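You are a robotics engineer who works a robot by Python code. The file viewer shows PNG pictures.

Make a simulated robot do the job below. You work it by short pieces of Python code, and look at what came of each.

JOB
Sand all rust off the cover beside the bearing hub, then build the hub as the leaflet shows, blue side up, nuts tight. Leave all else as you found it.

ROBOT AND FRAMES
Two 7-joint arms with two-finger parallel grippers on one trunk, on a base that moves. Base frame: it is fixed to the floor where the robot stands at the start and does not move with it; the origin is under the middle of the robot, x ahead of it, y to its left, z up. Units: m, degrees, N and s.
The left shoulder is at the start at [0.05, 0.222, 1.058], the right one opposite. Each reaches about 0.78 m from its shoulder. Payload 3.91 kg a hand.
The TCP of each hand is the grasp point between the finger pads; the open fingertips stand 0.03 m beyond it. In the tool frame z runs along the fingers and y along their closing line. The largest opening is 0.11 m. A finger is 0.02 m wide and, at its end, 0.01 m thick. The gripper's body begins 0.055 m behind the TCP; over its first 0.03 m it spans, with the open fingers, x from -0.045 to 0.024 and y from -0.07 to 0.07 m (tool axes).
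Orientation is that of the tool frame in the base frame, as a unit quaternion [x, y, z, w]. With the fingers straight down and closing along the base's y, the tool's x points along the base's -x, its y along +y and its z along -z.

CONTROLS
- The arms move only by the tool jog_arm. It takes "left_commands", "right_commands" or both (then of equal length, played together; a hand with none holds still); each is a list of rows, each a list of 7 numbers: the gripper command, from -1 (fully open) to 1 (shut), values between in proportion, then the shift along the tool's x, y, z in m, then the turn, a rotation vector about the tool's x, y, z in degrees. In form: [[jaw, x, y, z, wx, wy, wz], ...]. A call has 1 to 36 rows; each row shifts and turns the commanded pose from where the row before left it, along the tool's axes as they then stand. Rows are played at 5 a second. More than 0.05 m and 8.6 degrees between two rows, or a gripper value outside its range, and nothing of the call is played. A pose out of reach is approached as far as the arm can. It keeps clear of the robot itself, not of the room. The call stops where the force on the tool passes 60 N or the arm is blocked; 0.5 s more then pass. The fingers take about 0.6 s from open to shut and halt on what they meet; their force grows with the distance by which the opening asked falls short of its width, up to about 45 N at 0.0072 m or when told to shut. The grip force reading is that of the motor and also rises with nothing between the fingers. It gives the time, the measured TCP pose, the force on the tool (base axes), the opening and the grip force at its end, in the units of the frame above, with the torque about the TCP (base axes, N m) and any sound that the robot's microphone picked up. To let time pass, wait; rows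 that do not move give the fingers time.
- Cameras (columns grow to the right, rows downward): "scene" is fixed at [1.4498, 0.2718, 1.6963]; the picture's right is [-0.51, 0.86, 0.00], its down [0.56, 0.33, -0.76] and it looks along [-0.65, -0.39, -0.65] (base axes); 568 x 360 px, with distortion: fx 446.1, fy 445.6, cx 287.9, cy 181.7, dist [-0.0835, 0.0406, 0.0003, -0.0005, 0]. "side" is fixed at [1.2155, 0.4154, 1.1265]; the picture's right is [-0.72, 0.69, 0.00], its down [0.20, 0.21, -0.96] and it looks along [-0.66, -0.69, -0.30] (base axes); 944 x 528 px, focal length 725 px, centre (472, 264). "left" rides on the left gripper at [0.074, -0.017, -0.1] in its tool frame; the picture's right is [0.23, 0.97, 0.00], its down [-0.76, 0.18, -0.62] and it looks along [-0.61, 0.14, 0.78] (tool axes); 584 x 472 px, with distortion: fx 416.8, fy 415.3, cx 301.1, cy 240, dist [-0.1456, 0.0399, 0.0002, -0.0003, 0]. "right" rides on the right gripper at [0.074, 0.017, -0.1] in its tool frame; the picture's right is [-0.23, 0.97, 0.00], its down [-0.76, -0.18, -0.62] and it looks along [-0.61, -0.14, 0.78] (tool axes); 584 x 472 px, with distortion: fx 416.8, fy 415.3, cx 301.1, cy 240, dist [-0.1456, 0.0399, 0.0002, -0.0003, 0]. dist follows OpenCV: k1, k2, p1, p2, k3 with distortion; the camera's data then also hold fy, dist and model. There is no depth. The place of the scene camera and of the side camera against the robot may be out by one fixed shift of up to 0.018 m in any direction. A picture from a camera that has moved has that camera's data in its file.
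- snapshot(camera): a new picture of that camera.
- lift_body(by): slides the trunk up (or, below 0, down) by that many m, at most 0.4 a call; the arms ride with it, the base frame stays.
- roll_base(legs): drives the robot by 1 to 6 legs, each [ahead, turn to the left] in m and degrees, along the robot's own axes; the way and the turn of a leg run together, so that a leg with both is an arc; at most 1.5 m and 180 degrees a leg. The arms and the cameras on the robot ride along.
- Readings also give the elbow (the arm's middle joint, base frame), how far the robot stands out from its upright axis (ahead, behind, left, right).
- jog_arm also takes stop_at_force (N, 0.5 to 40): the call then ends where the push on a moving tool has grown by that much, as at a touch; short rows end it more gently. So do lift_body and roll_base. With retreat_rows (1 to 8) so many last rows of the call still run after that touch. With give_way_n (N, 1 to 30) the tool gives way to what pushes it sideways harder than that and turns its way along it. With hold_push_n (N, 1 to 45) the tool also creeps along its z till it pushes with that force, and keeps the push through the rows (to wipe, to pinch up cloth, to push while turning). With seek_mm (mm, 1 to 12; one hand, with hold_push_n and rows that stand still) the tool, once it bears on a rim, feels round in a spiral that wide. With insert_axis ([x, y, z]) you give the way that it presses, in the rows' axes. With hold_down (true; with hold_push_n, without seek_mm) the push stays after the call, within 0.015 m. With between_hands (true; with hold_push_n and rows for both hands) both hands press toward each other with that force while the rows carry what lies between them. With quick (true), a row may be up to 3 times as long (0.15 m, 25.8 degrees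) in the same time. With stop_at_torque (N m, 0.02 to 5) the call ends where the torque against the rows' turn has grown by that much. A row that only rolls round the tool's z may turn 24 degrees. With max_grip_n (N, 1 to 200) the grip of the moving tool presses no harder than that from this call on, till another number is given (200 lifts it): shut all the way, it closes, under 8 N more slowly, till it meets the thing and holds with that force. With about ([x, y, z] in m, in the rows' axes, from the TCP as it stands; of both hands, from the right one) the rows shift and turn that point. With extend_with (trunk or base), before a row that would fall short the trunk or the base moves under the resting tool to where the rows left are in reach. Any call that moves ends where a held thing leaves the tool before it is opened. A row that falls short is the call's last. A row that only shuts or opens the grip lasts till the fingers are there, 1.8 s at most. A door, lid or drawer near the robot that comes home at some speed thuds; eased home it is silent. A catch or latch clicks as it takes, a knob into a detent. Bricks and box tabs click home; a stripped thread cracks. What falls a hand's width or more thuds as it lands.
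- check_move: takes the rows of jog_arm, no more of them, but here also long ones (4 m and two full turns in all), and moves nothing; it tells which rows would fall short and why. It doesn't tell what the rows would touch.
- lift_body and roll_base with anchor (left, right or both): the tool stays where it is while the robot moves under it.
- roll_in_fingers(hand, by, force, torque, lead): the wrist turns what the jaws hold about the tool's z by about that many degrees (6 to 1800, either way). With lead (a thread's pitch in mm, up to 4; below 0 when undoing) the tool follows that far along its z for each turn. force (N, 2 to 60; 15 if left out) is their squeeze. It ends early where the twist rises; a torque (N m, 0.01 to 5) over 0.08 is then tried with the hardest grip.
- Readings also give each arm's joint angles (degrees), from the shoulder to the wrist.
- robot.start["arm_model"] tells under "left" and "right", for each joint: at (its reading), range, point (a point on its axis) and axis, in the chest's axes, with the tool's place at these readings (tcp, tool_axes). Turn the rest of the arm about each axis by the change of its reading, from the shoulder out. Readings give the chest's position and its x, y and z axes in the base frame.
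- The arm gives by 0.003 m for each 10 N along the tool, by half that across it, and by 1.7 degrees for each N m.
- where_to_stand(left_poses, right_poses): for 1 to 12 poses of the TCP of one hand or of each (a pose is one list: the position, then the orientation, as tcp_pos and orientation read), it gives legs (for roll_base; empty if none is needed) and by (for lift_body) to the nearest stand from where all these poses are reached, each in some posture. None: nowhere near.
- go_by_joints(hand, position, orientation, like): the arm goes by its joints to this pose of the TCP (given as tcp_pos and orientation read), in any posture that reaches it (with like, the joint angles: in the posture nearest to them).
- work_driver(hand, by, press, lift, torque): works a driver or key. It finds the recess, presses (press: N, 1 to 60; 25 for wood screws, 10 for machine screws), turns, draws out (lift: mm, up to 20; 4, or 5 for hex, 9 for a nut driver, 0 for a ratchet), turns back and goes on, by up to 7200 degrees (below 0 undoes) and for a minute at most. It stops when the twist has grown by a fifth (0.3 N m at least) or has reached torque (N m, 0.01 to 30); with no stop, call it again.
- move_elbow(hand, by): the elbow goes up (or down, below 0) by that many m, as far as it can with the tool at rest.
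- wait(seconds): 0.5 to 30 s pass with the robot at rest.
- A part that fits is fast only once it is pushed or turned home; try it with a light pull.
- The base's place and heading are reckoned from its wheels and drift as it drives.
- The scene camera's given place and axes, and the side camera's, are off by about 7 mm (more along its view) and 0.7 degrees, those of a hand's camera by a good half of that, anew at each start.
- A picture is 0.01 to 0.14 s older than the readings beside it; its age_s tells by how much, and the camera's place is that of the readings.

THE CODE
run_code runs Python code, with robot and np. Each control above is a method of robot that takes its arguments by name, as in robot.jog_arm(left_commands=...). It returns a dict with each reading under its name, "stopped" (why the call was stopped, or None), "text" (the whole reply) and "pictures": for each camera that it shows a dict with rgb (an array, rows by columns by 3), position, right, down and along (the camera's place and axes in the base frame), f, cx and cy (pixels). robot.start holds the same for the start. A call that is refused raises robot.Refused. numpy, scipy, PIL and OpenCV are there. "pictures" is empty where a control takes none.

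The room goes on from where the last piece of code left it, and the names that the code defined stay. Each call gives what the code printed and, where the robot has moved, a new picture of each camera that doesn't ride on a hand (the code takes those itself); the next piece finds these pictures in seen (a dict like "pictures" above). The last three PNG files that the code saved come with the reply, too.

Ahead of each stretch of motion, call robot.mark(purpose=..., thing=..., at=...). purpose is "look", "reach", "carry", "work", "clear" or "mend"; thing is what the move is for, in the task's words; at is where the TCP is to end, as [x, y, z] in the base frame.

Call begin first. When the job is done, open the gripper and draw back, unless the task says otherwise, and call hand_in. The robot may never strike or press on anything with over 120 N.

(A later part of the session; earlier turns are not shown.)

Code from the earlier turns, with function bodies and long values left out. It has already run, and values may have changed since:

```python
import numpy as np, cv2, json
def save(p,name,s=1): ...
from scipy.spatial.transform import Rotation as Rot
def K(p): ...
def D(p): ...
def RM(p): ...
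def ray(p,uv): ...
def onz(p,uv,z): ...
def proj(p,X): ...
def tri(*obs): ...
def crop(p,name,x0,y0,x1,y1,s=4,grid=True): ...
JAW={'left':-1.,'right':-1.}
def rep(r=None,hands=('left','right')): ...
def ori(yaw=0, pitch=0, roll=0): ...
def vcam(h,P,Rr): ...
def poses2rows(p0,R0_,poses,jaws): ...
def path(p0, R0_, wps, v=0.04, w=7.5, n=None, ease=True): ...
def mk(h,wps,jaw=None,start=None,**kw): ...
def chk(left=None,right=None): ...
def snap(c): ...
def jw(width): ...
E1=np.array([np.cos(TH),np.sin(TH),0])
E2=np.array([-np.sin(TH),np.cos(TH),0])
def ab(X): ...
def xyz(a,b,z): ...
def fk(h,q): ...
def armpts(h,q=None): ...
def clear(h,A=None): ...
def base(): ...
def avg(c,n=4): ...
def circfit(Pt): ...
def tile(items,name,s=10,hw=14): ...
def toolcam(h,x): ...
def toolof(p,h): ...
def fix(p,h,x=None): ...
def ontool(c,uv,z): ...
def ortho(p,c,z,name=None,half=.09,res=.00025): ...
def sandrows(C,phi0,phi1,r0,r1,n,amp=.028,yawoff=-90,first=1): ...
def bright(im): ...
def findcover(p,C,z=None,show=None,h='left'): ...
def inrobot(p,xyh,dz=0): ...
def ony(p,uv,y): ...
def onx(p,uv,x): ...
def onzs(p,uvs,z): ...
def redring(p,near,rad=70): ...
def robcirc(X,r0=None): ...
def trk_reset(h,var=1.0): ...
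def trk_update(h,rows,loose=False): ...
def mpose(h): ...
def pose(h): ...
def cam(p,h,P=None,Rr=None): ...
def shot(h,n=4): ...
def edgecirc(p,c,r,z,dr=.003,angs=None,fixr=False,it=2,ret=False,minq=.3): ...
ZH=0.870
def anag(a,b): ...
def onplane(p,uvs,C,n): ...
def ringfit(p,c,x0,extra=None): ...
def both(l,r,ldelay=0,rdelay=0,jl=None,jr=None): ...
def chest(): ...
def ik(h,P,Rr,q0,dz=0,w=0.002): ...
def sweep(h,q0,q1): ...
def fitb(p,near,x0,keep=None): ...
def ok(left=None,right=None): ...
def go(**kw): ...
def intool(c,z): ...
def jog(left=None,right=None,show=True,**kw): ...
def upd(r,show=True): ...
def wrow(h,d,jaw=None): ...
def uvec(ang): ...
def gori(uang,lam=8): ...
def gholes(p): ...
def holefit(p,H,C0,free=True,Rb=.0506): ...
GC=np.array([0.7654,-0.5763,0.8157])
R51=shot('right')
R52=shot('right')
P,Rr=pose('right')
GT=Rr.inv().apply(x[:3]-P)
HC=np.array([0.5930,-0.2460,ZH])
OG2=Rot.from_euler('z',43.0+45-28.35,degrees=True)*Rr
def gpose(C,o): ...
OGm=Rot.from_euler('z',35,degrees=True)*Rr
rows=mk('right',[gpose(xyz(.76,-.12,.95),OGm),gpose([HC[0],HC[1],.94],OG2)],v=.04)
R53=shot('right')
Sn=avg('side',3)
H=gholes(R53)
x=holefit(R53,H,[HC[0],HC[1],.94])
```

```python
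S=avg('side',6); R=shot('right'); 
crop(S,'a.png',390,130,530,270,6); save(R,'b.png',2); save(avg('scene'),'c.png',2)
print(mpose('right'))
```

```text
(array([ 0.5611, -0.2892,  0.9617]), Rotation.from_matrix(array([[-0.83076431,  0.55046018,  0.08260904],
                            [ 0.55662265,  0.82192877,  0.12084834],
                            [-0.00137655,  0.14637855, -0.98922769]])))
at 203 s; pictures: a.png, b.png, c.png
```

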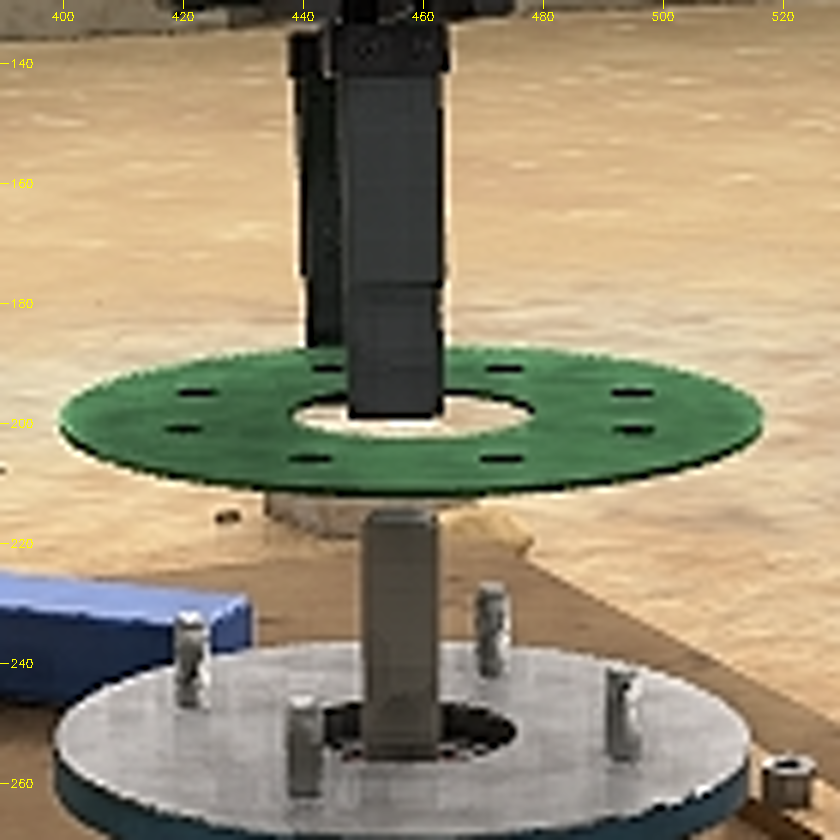

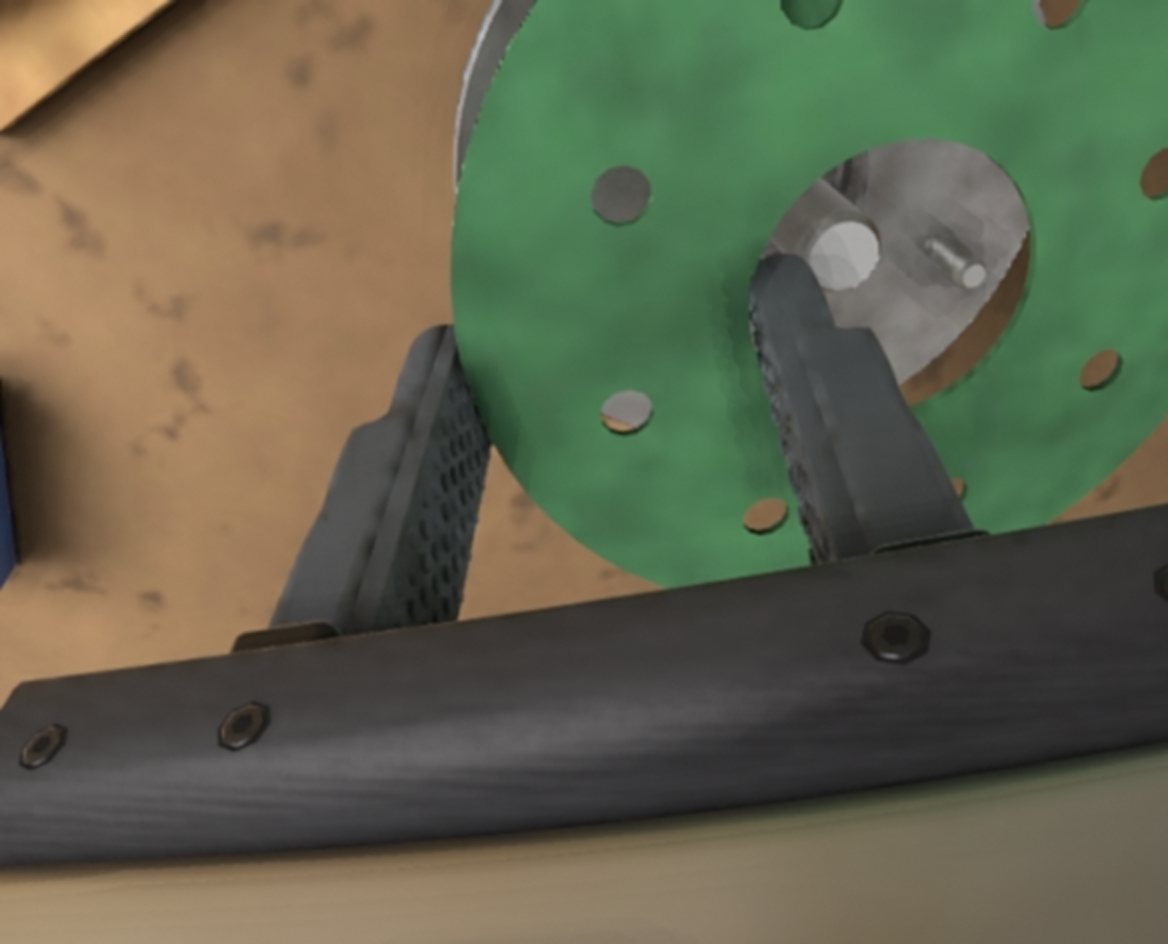

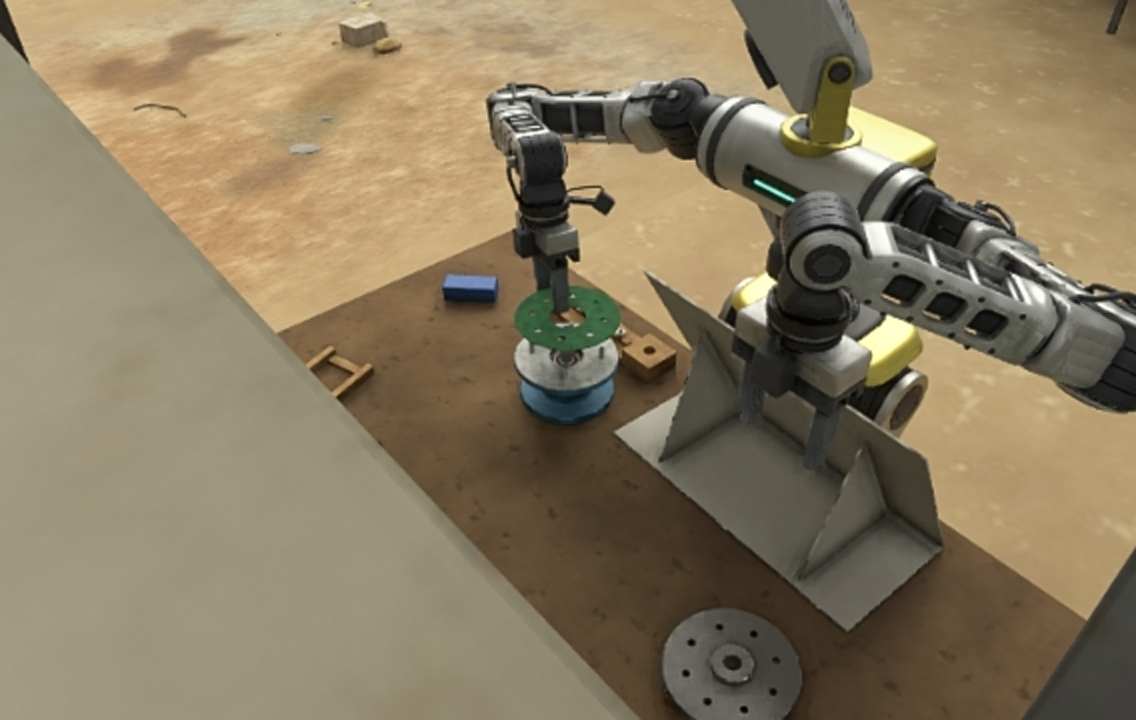

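```python
crop(R,'a.png',395,95,505,165,9)
for z in (.917,.919,.921): print('shaft',z,onz(R,(422,127.7),z).round(4))
for z in (.889,.891,.893):
    X=onz(R,(487,137.3),z); d=X[:2]-np.array([.593,-.246]); print('stud',z,X.round(4),np.linalg.norm(d).round(4),np.degrees(np.arctan2(d@E2[:2],d@E1[:2])).round(1))
H=gholes(R); x=holefit(R,H,[.592,-.246,.94],free=False)
print(R['position'])
```

```text
shaft 0.917 [ 0.5945 -0.2478  0.917 ]
shaft 0.919 [ 0.5933 -0.2478  0.919 ]
shaft 0.921 [ 0.592  -0.2478  0.921 ]
stud 0.889 [ 0.6416 -0.2278  0.889 ] 0.0519 41.0
stud 0.891 [ 0.64  -0.228  0.891] 0.0504 41.3
stud 0.893 [ 0.6385 -0.2283  0.893 ] 0.0488 41.7
n 4 C [ 0.5918 -0.2458  0.9408] angle mod45 42.73 tilt [0. 0.] res 0.12 hole r [0.0046 0.0045 0.0045 0.0044]
[ 0.50435154 -0.2493072   1.06267199]
at 203 s; pictures: a.png
```

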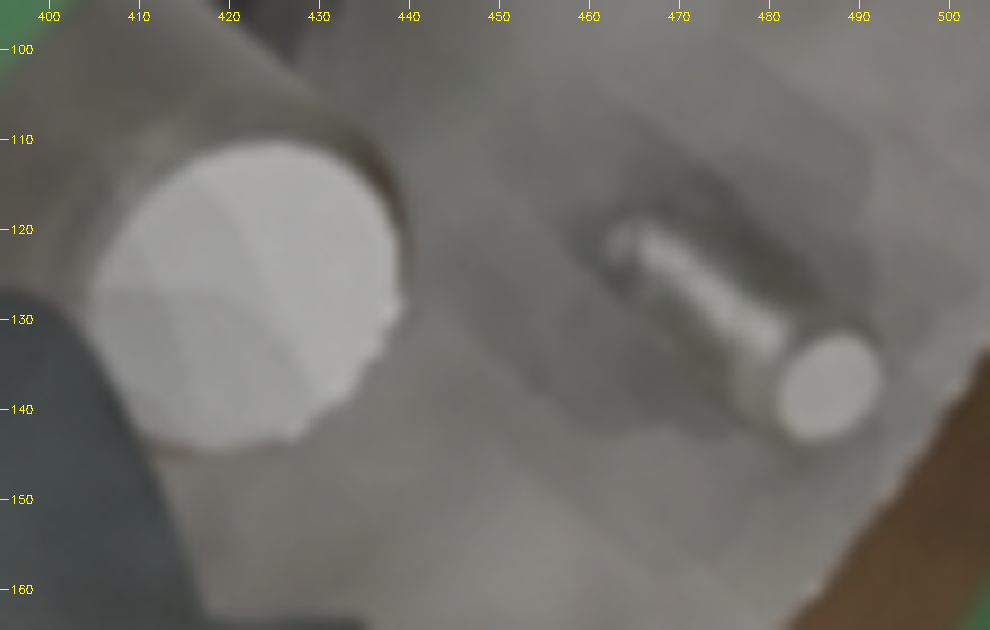

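```python
P,Rr=pose('right'); Cn=np.array([0.5918,-0.2458,0.9408]); GT=Rr.inv().apply(Cn-P)
OG3=Rot.from_euler('z',0.3,degrees=True)*Rr
tgt=gpose([0.5933,-0.2478,0.897],OG3)
robot.mark(purpose='carry',thing='green gasket',at=list(map(float,tgt[0])))
rows=mk('right',[gpose([0.5933,-0.2478,0.925],OG3),tgt],v=0.008)
print(len(rows))
r=go(right=rows,stop_at_force=4)
S=avg('side',6); R=shot('right'); 
crop(S,'a.png',390,160,530,280,7); save(R,'b.png',2)
H=gholes(R); x=holefit(R,H,[.593,-.2478,.897],free=False)
```

```text
7
t 205.3 stopped: None
  right [0.5648, -0.2915, 0.9186] [0.287, 0.955, 0.067, 0.02] F [-0.6, 0.5, -0.9] T [0.0, 0.0, 0.03] w 0.0477 g 16.8 J [49.0, 69.2, -53.3, 136.5, 80.9, -90.3, 75.9] elb [0.3239, -0.4912, 1.0709]
  extra {"right joints allow a turn about the tool's z of": [90.0, -240.0], 'stops so far': 1}
  trk right [ 0.5645 -0.2914  0.9185] [33.54 -0.06 -8.06]
n 4 C [ 0.5934 -0.2478  0.8971] angle mod45 43.05 tilt [0. 0.] res 0.13 hole r [0.0044 0.0043 0.0044 0.0044]
at 205 s; pictures: scene, side, a.png, b.png
```

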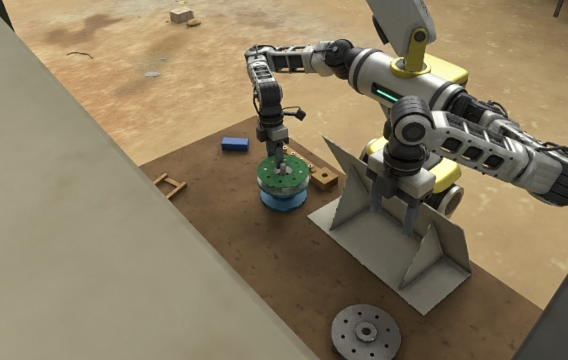

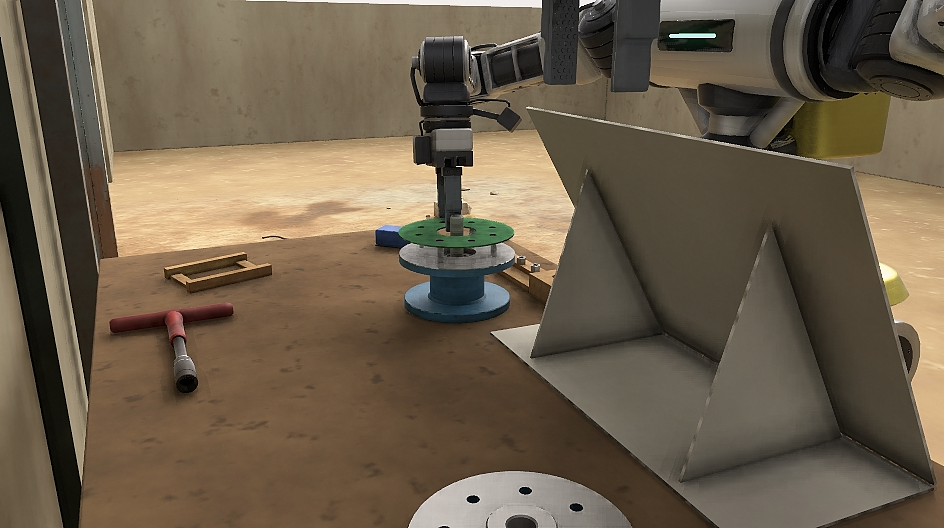

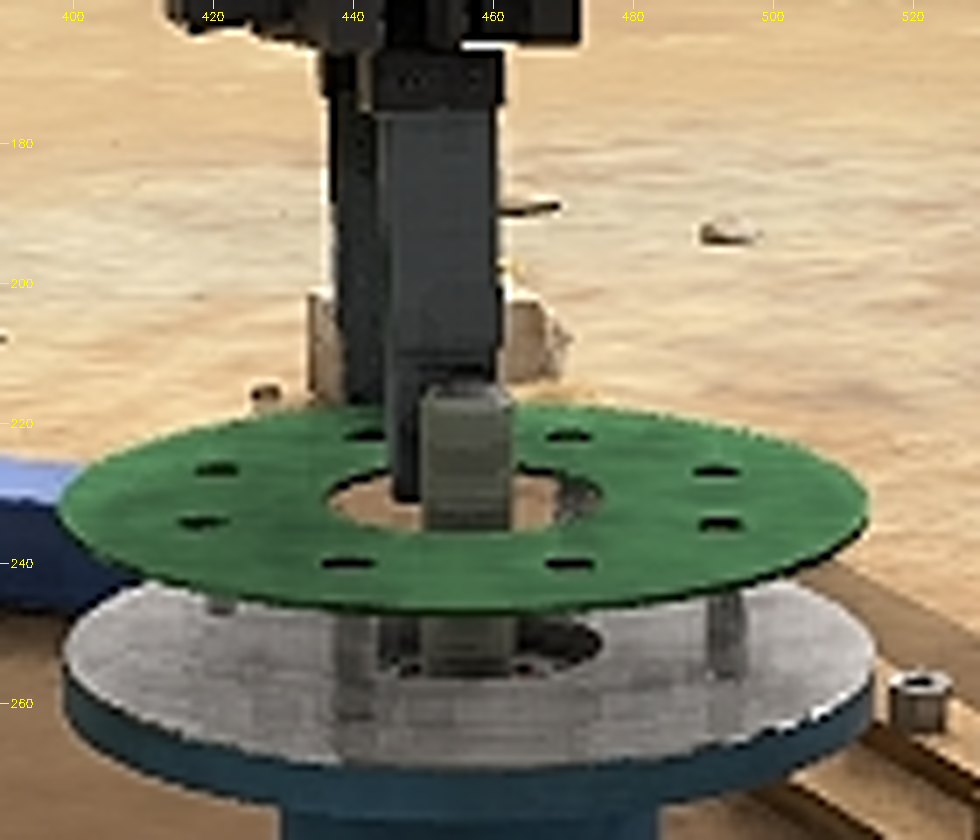

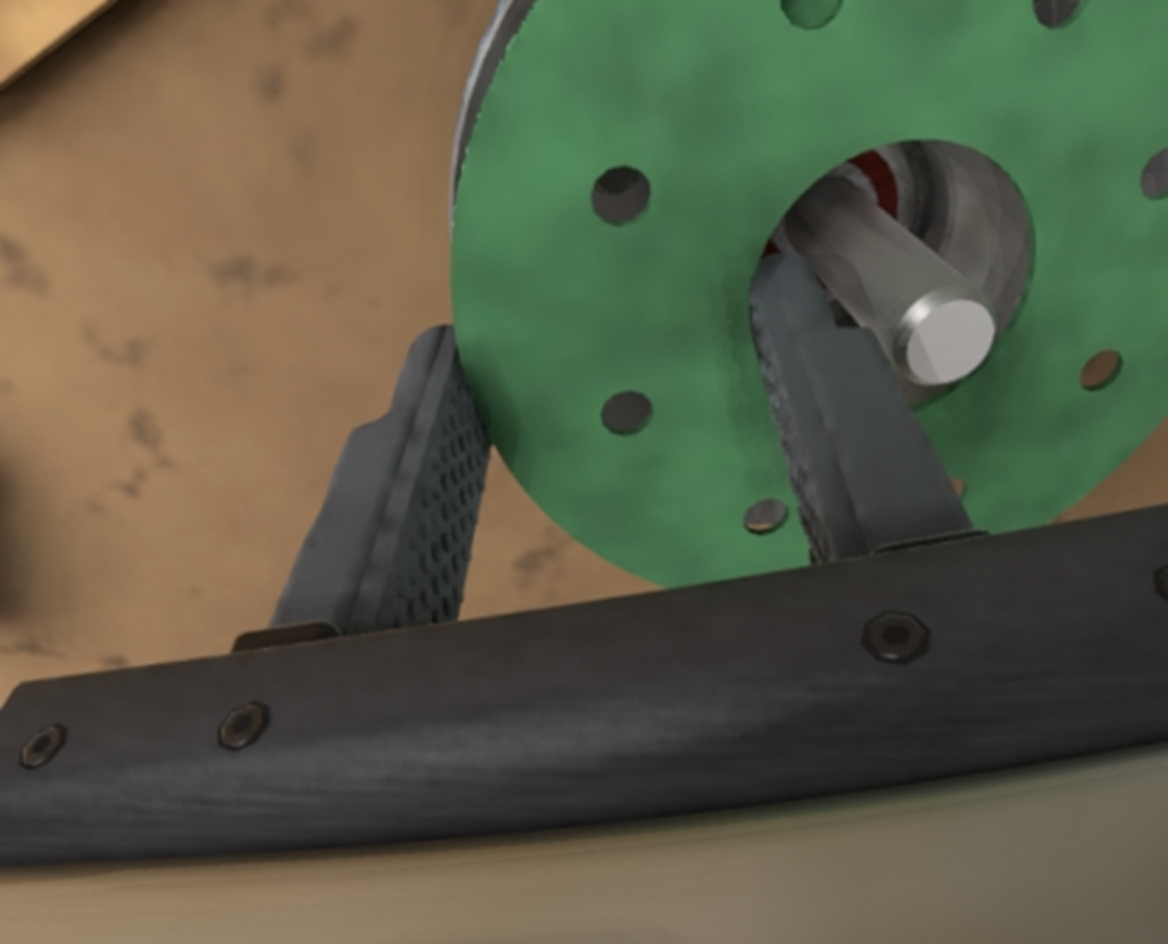

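```python
R=shot('right',8)
crop(bright(R) if False else R,'a.png',285,75,335,125,16)
im=R['rgb'].astype(float); c=im[75:125,285:335]; c=np.clip((c-40)*4,0,255); crop(c,'a.png',0,0,50,50,16)
crop(R,'b.png',430,130,510,210,10)
for z in (.917,.918,.919,.92): print('shaft',z,onz(R,(474.5,171),z).round(4))
Sd=avg('side',8)
# sub-pixel edges of gasket and flange in the side picture
g=Sd['rgb'].astype(float)
for row in (231,232,233): print(row,[(u,*g[row,u].astype(int)) for u in (396,397,398,399,400,512,513,514,515)])
for row in (256,257,258): print(row,[(u,*g[row,u].astype(int)) for u in (396,397,398,399,400,512,513,514,515,516)])
```

```text
shaft 0.917 [ 0.5929 -0.2476  0.917 ]
shaft 0.918 [ 0.5921 -0.2476  0.918 ]
shaft 0.919 [ 0.5912 -0.2477  0.919 ]
shaft 0.92 [ 0.5904 -0.2477  0.92  ]
231 [(396, np.int64(150), np.int64(167), np.int64(206)), (397, np.int64(147), np.int64(170), np.int64(197)), (398, np.int64(112), np.int64(146), np.int64(146)), (399, np.int64(76), np.int64(121), np.int64(92)), (400, np.int64(80), np.int64(130), np.int64(88)), (512, np.int64(85), np.int64(132), np.int64(88)), (513, np.int64(114), np.int64(143), np.int64(98)), (514, np.int64(198), np.int64(195), np.int64(152)), (515, np.int64(216), np.int64(191), np.int64(150))]
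232 [(396, np.int64(24), np.int64(39), np.int64(68)), (397, np.int64(27), np.int64(49), np.int64(64)), (398, np.int64(76), np.int64(109), np.int64(98)), (399, np.int64(89), np.int64(133), np.int64(99)), (400, np.int64(80), np.int64(128), np.int64(85)), (512, np.int64(83), np.int64(132), np.int64(86)), (513, np.int64(125), np.int64(157), np.int64(111)), (514, np.int64(199), np.int64(198), np.int64(155)), (515, np.int64(220), np.int64(196), np.int64(154))]
233 [(396, np.int64(29), np.int64(41), np.int64(62)), (397, np.int64(17), np.int64(33), np.int64(43)), (398, np.int64(65), np.int64(94), np.int64(80)), (399, np.int64(96), np.int64(136), np.int64(103)), (400, np.int64(77), np.int64(123), np.int64(82)), (512, np.int64(87), np.int64(134), np.int64(90)), (513, np.int64(123), np.int64(151), np.int64(106)), (514, np.int64(206), np.int64(202), np.int64(159)), (515, np.int64(233), np.int64(208), np.int64(166))]
256 [(396, np.int64(138), np.int64(110), np.int64(83)), (397, np.int64(137), np.int64(111), np.int64(87)), (398, np.int64(133), np.int64(115), np.int64(97)), (399, np.int64(48), np.int64(41), np.int64(32)), (400, np.int64(123), np.int64(120), np.int64(116)), (512, np.int64(204), np.int64(198), np.int64(194)), (513, np.int64(212), np.int64(206), np.int64(201)), (514, np.int64(95), np.int64(82), np.int64(69)), (515, np.int64(194), np.int64(168), np.int64(140)), (516, np.int64(202), np.int64(172), np.int64(139))]
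257 [(396, np.int64(132), np.int64(103), np.int64(76)), (397, np.int64(122), np.int64(95), np.int64(71)), (398, np.int64(120), np.int64(103), np.int64(86)), (399, np.int64(61), np.int64(57), np.int64(48)), (400, np.int64(21), np.int64(23), np.int64(19)), (512, np.int64(204), np.int64(199), np.int64(196)), (513, np.int64(175), np.int64(170), np.int64(167)), (514, np.int64(66), np.int64(54), np.int64(42)), (515, np.int64(198), np.int64(174), np.int64(147)), (516, np.int64(180), np.int64(154), np.int64(124))]
258 [(396, np.int64(137), np.int64(108), np.int64(81)), (397, np.int64(138), np.int64(111), np.int64(86)), (398, np.int64(142), np.int64(125), np.int64(106)), (399, np.int64(62), np.int64(59), np.int64(51)), (400, np.int64(50), np.int64(55), np.int64(52)), (512, np.int64(180), np.int64(179), np.int64(177)), (513, np.int64(40), np.int64(38), np.int64(36)), (514, np.int64(83), np.int64(73), np.int64(61)), (515, np.int64(195), np.int64(172), np.int64(146)), (516, np.int64(200), np.int64(174), np.int64(145))]
at 205 s; pictures: a.png, b.png
```

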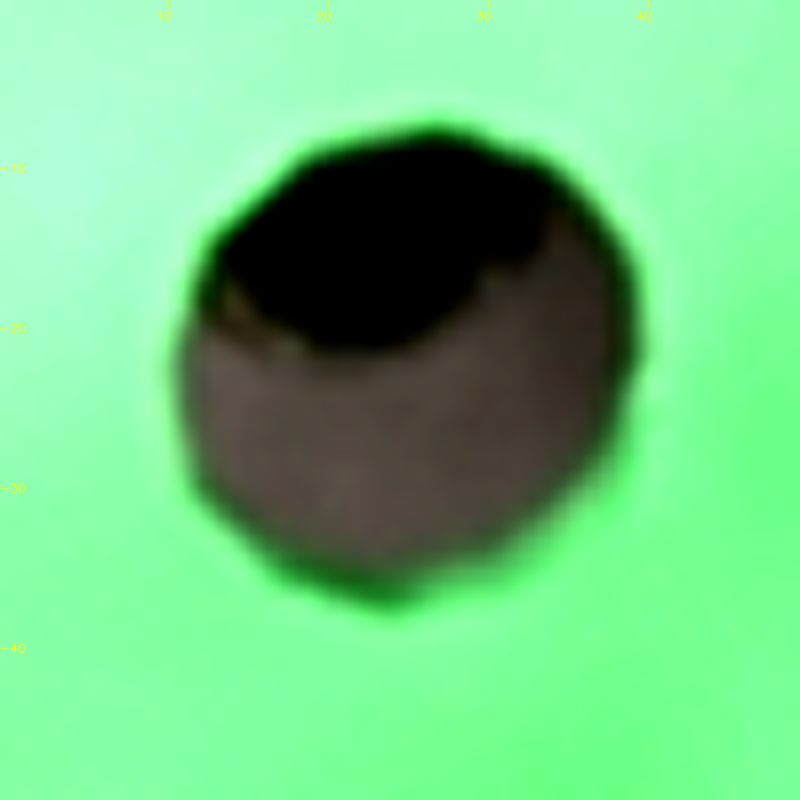

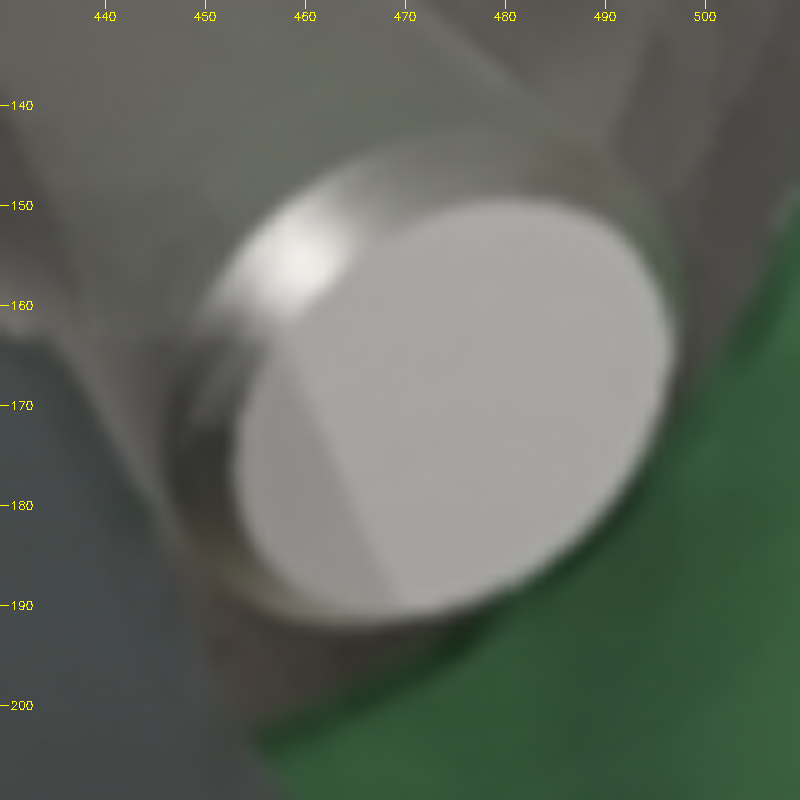

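```python
r=jog(right=[wrow('right',[-.0008,.0002,-.003]),wrow('right',[0,0,-.003]),wrow('right',[0,0,-.002])],stop_at_force=3)
S=avg('side',6); R=shot('right',6); 
crop(S,'a.png',390,170,530,280,7); save(bright(R),'b.png',2)
H=gholes(R); x=holefit(R,H,[.593,-.2478,.889],free=False)
im=R['rgb'].astype(float); c=im[75:125,285:335]; c=np.clip((c-10)*2.5,0,255); crop(c,'c.png',0,0,50,50,12)
```

```text
t 206.3 stopped: None
  right [0.5621, -0.2912, 0.9115] [0.287, 0.955, 0.067, 0.02] F [-0.2, 0.2, -0.9] T [0.01, 0.02, -0.02] w 0.0477 g 16.4 J [47.8, 69.2, -54.0, 136.4, 79.4, -89.2, 75.6] elb [0.3232, -0.4889, 1.0666]
  extra {"right joints allow a turn about the tool's z of": [90.0, -240.0], 'stops so far': 1}
  trk right [ 0.5633 -0.2912  0.9108] [33.52 -0.05 -8.05]
Traceback (most recent call last):
  File "code91", line 3, in <module>
    crop(S,'a.png',390,170,530,280,7); save(bright(R),'b.png',2)
                                            ~~~~~~^^^
  File "code27", line 10, in bright
    def bright(im): return np.clip((im.astype(float)/255)**.6*300-30,0,255).astype(np.uint8)
                                    ^^^^^^^^^
AttributeError: 'dict' object has no attribute 'astype'
at 206 s; pictures: scene, side, a.png
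```

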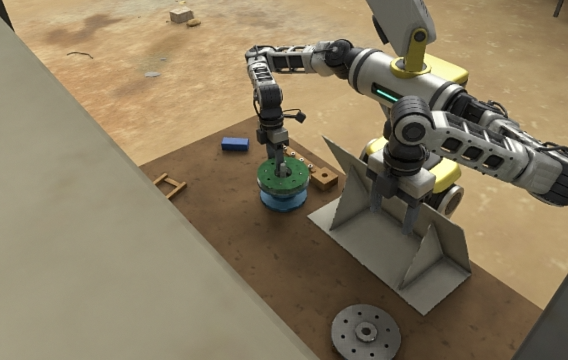

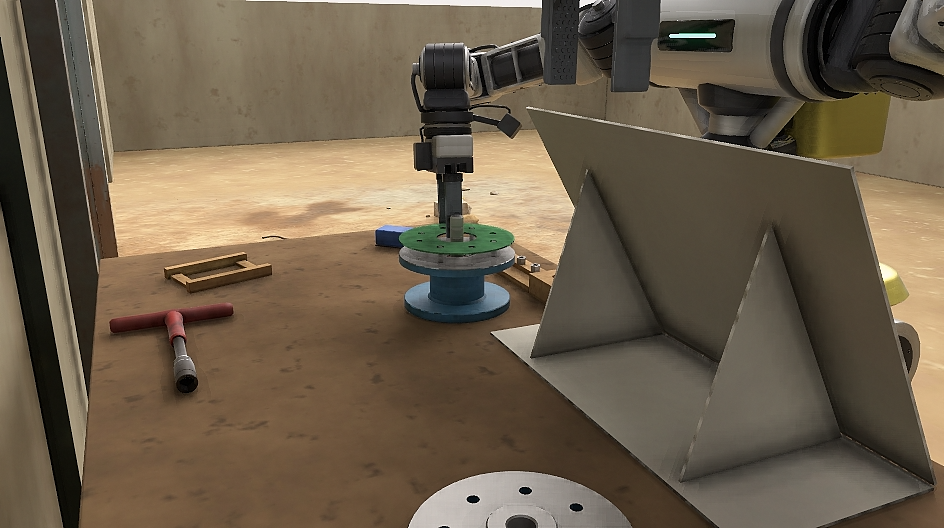

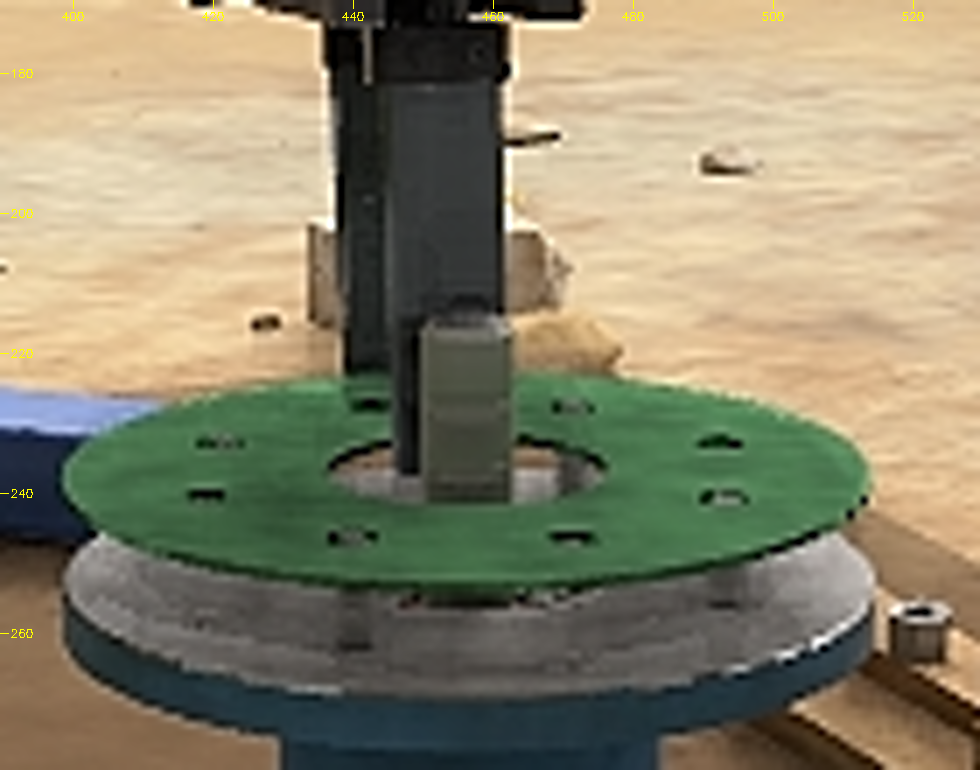

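```python
save(bright(R['rgb']),'b.png',2)
H=gholes(R); x=holefit(R,H,[.593,-.2478,.889],free=False)
im=R['rgb'].astype(float); c=im[75:125,285:335]; c=np.clip((c-10)*2.5,0,255); crop(c,'c.png',0,0,50,50,12)
```

```text
n 4 C [ 0.5922 -0.2476  0.8896] angle mod45 43.03 tilt [0. 0.] res 0.25 hole r [0.0042 0.0043 0.0043 0.0044]
at 206 s; pictures: b.png, c.png
```

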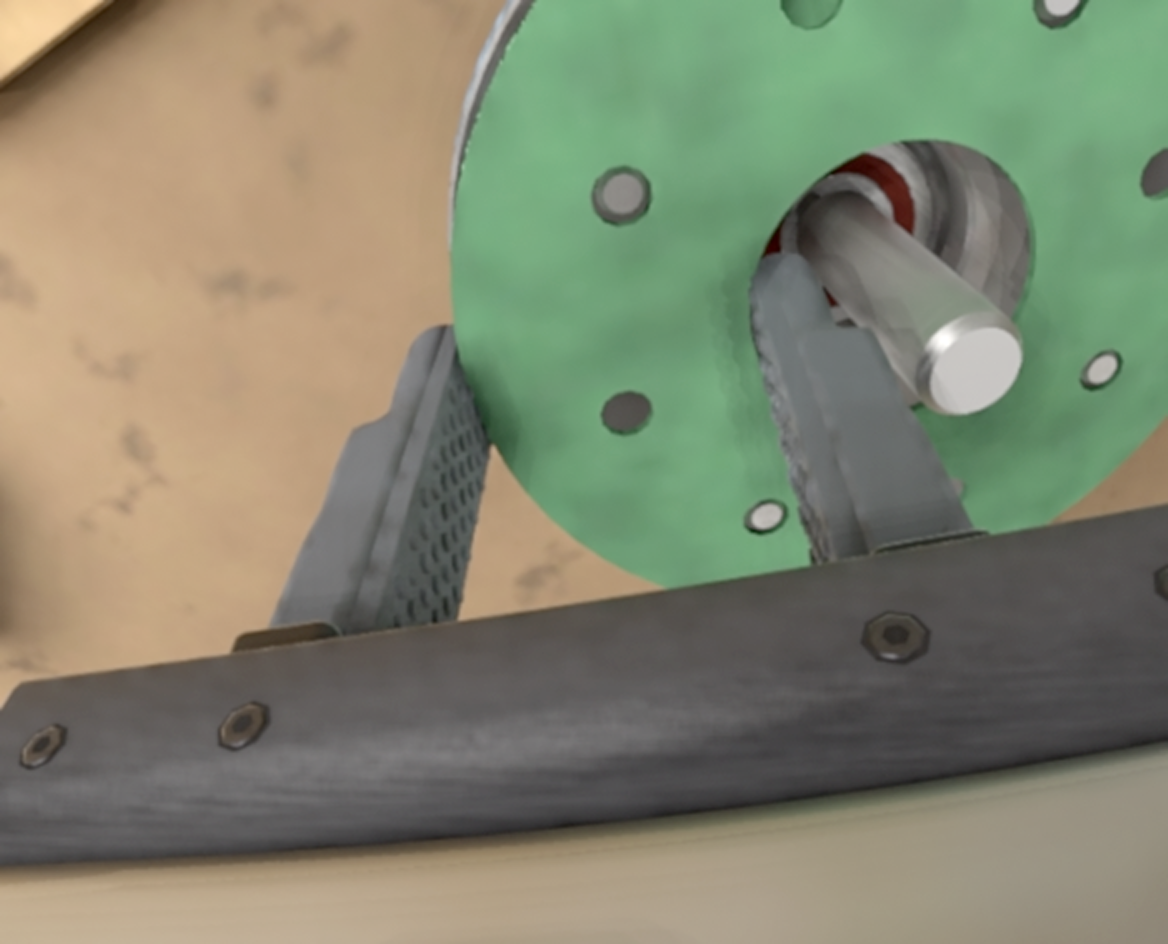

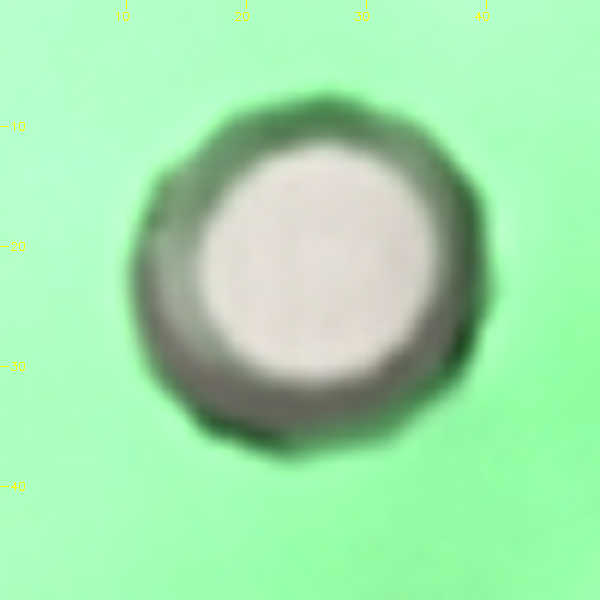

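```python
HC=np.array([0.5922,-0.2476]); ZH=0.868
r=jog(right=[wrow('right',[0,0,-.003])]*3,stop_at_force=4)
if r['stopped'] is None:
    robot.mark(purpose='clear',thing='green gasket',at=[float(v) for v in pose('right')[0]])
    r=jog(right=[wrow('right',[0,0,0],jw(.055))]*3)
S=avg('side',6); R=shot('right',6); 
crop(S,'a.png',390,170,530,280,7); save(bright(R['rgb']),'b.png',2)
```

```text
t 207.7 stopped: stopped in row 3 (right hand): the force on the tool changed by as much as was asked; the commanded pose now lies on the row's line, as far along as the tool got
  right [0.5636, -0.29, 0.9057] [0.287, 0.955, 0.067, 0.02] F [1.0, -0.1, 0.6] T [-0.04, 0.0, -0.03] w 0.0477 g 17.3 J [47.0, 69.2, -54.5, 136.3, 78.3, -88.4, 75.5] elb [0.3213, -0.4921, 1.0671]
  extra {"right joints allow a turn about the tool's z of": [100.0, -240.0], 'stops so far': 1, 'stopped in row 3 (right hand)': "the force on the tool changed by as much as was asked; the commanded pose now lies on the row's line, as far along as the tool got"}
  trk right [ 0.5639 -0.2902  0.9057] [33.51 -0.04 -8.04]
at 208 s; pictures: scene, side, a.png, b.png
```

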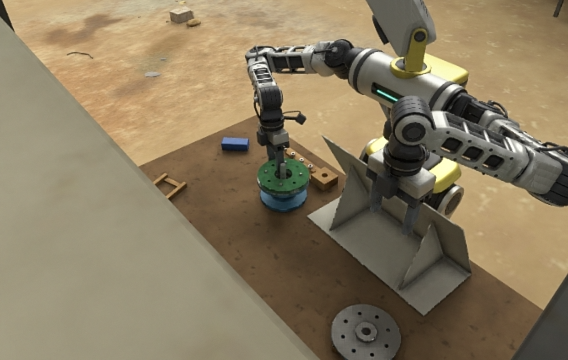

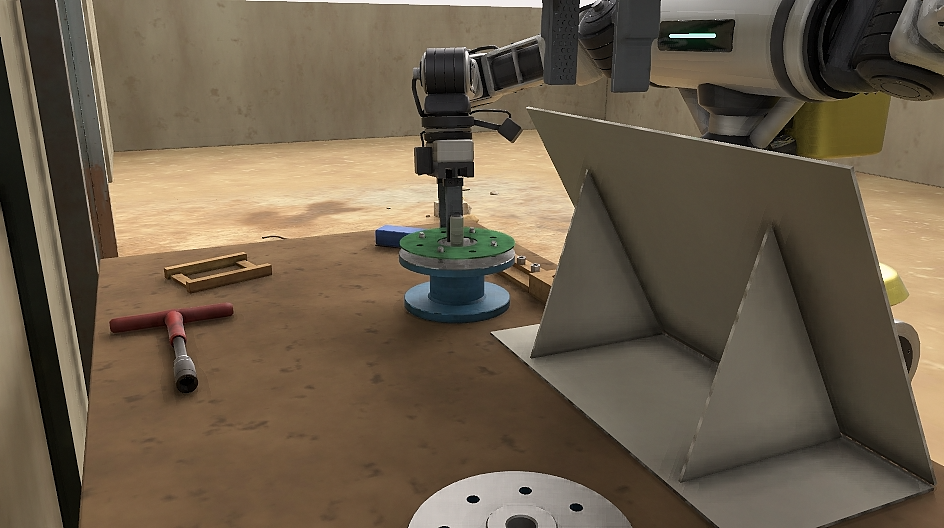

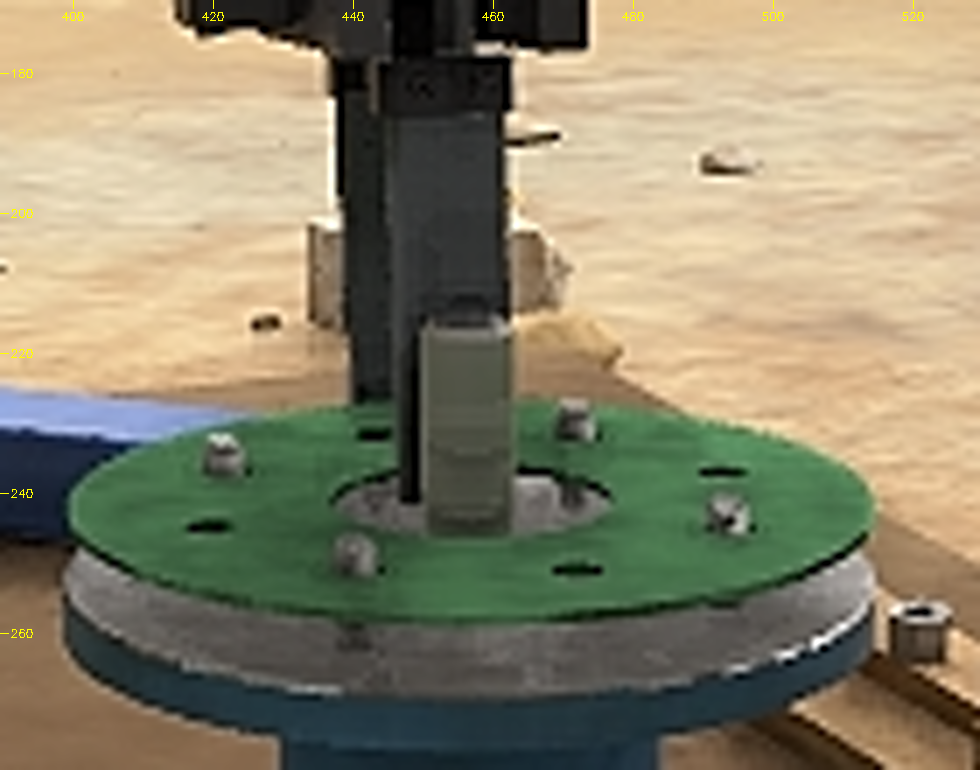

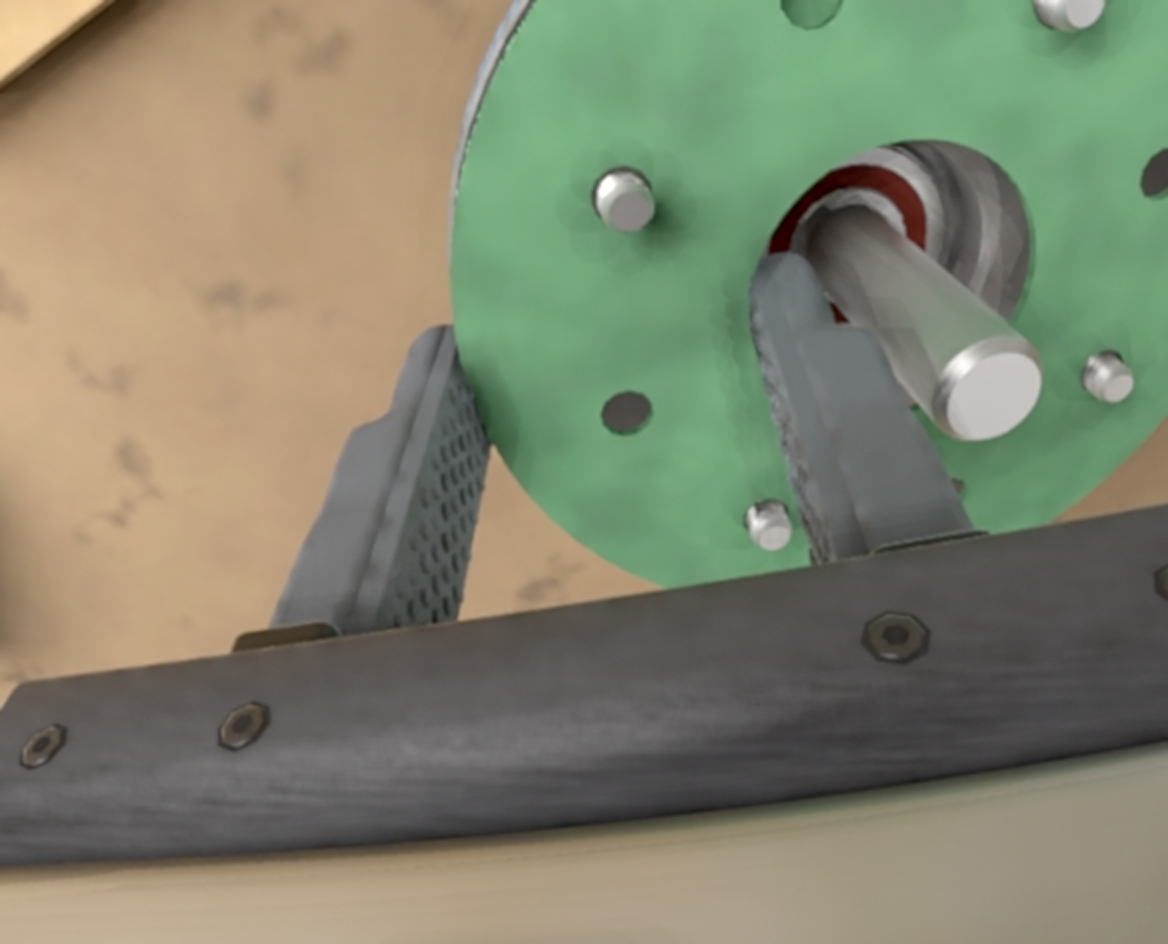

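```python
robot.mark(purpose='clear',thing='green gasket',at=[float(v) for v in pose('right')[0]])
r=jog(right=[wrow('right',[-.0004,-.0006,0.001],jw(.055))]+[wrow('right',[0,0,0],jw(.055))]*2)
S=avg('side',6); R=shot('right',6); 
crop(S,'a.png',390,170,530,280,7); save(bright(R['rgb']),'b.png',2)
```

```text
t 208.3 stopped: None
  right [0.5632, -0.2929, 0.9065] [0.287, 0.955, 0.067, 0.02] F [0.2, 0.0, -0.3] T [0.02, -0.01, -0.01] w 0.0547 g 0.1 J [47.1, 69.2, -54.4, 136.2, 78.5, -88.6, 75.4] elb [0.3213, -0.4921, 1.0671]
  extra {'left_mean force': [0.05, -0.6, -0.07], 'right_mean force': [-0.33, 0.23, 0.34], "right joints allow a turn about the tool's z of": [100.0, -240.0], 'stops so far': 1}
  trk right [ 0.5631 -0.2917  0.9066] [ 3.35e+01 -3.00e-02 -8.04e+00]
at 208 s; pictures: scene, side, a.png, b.png
```

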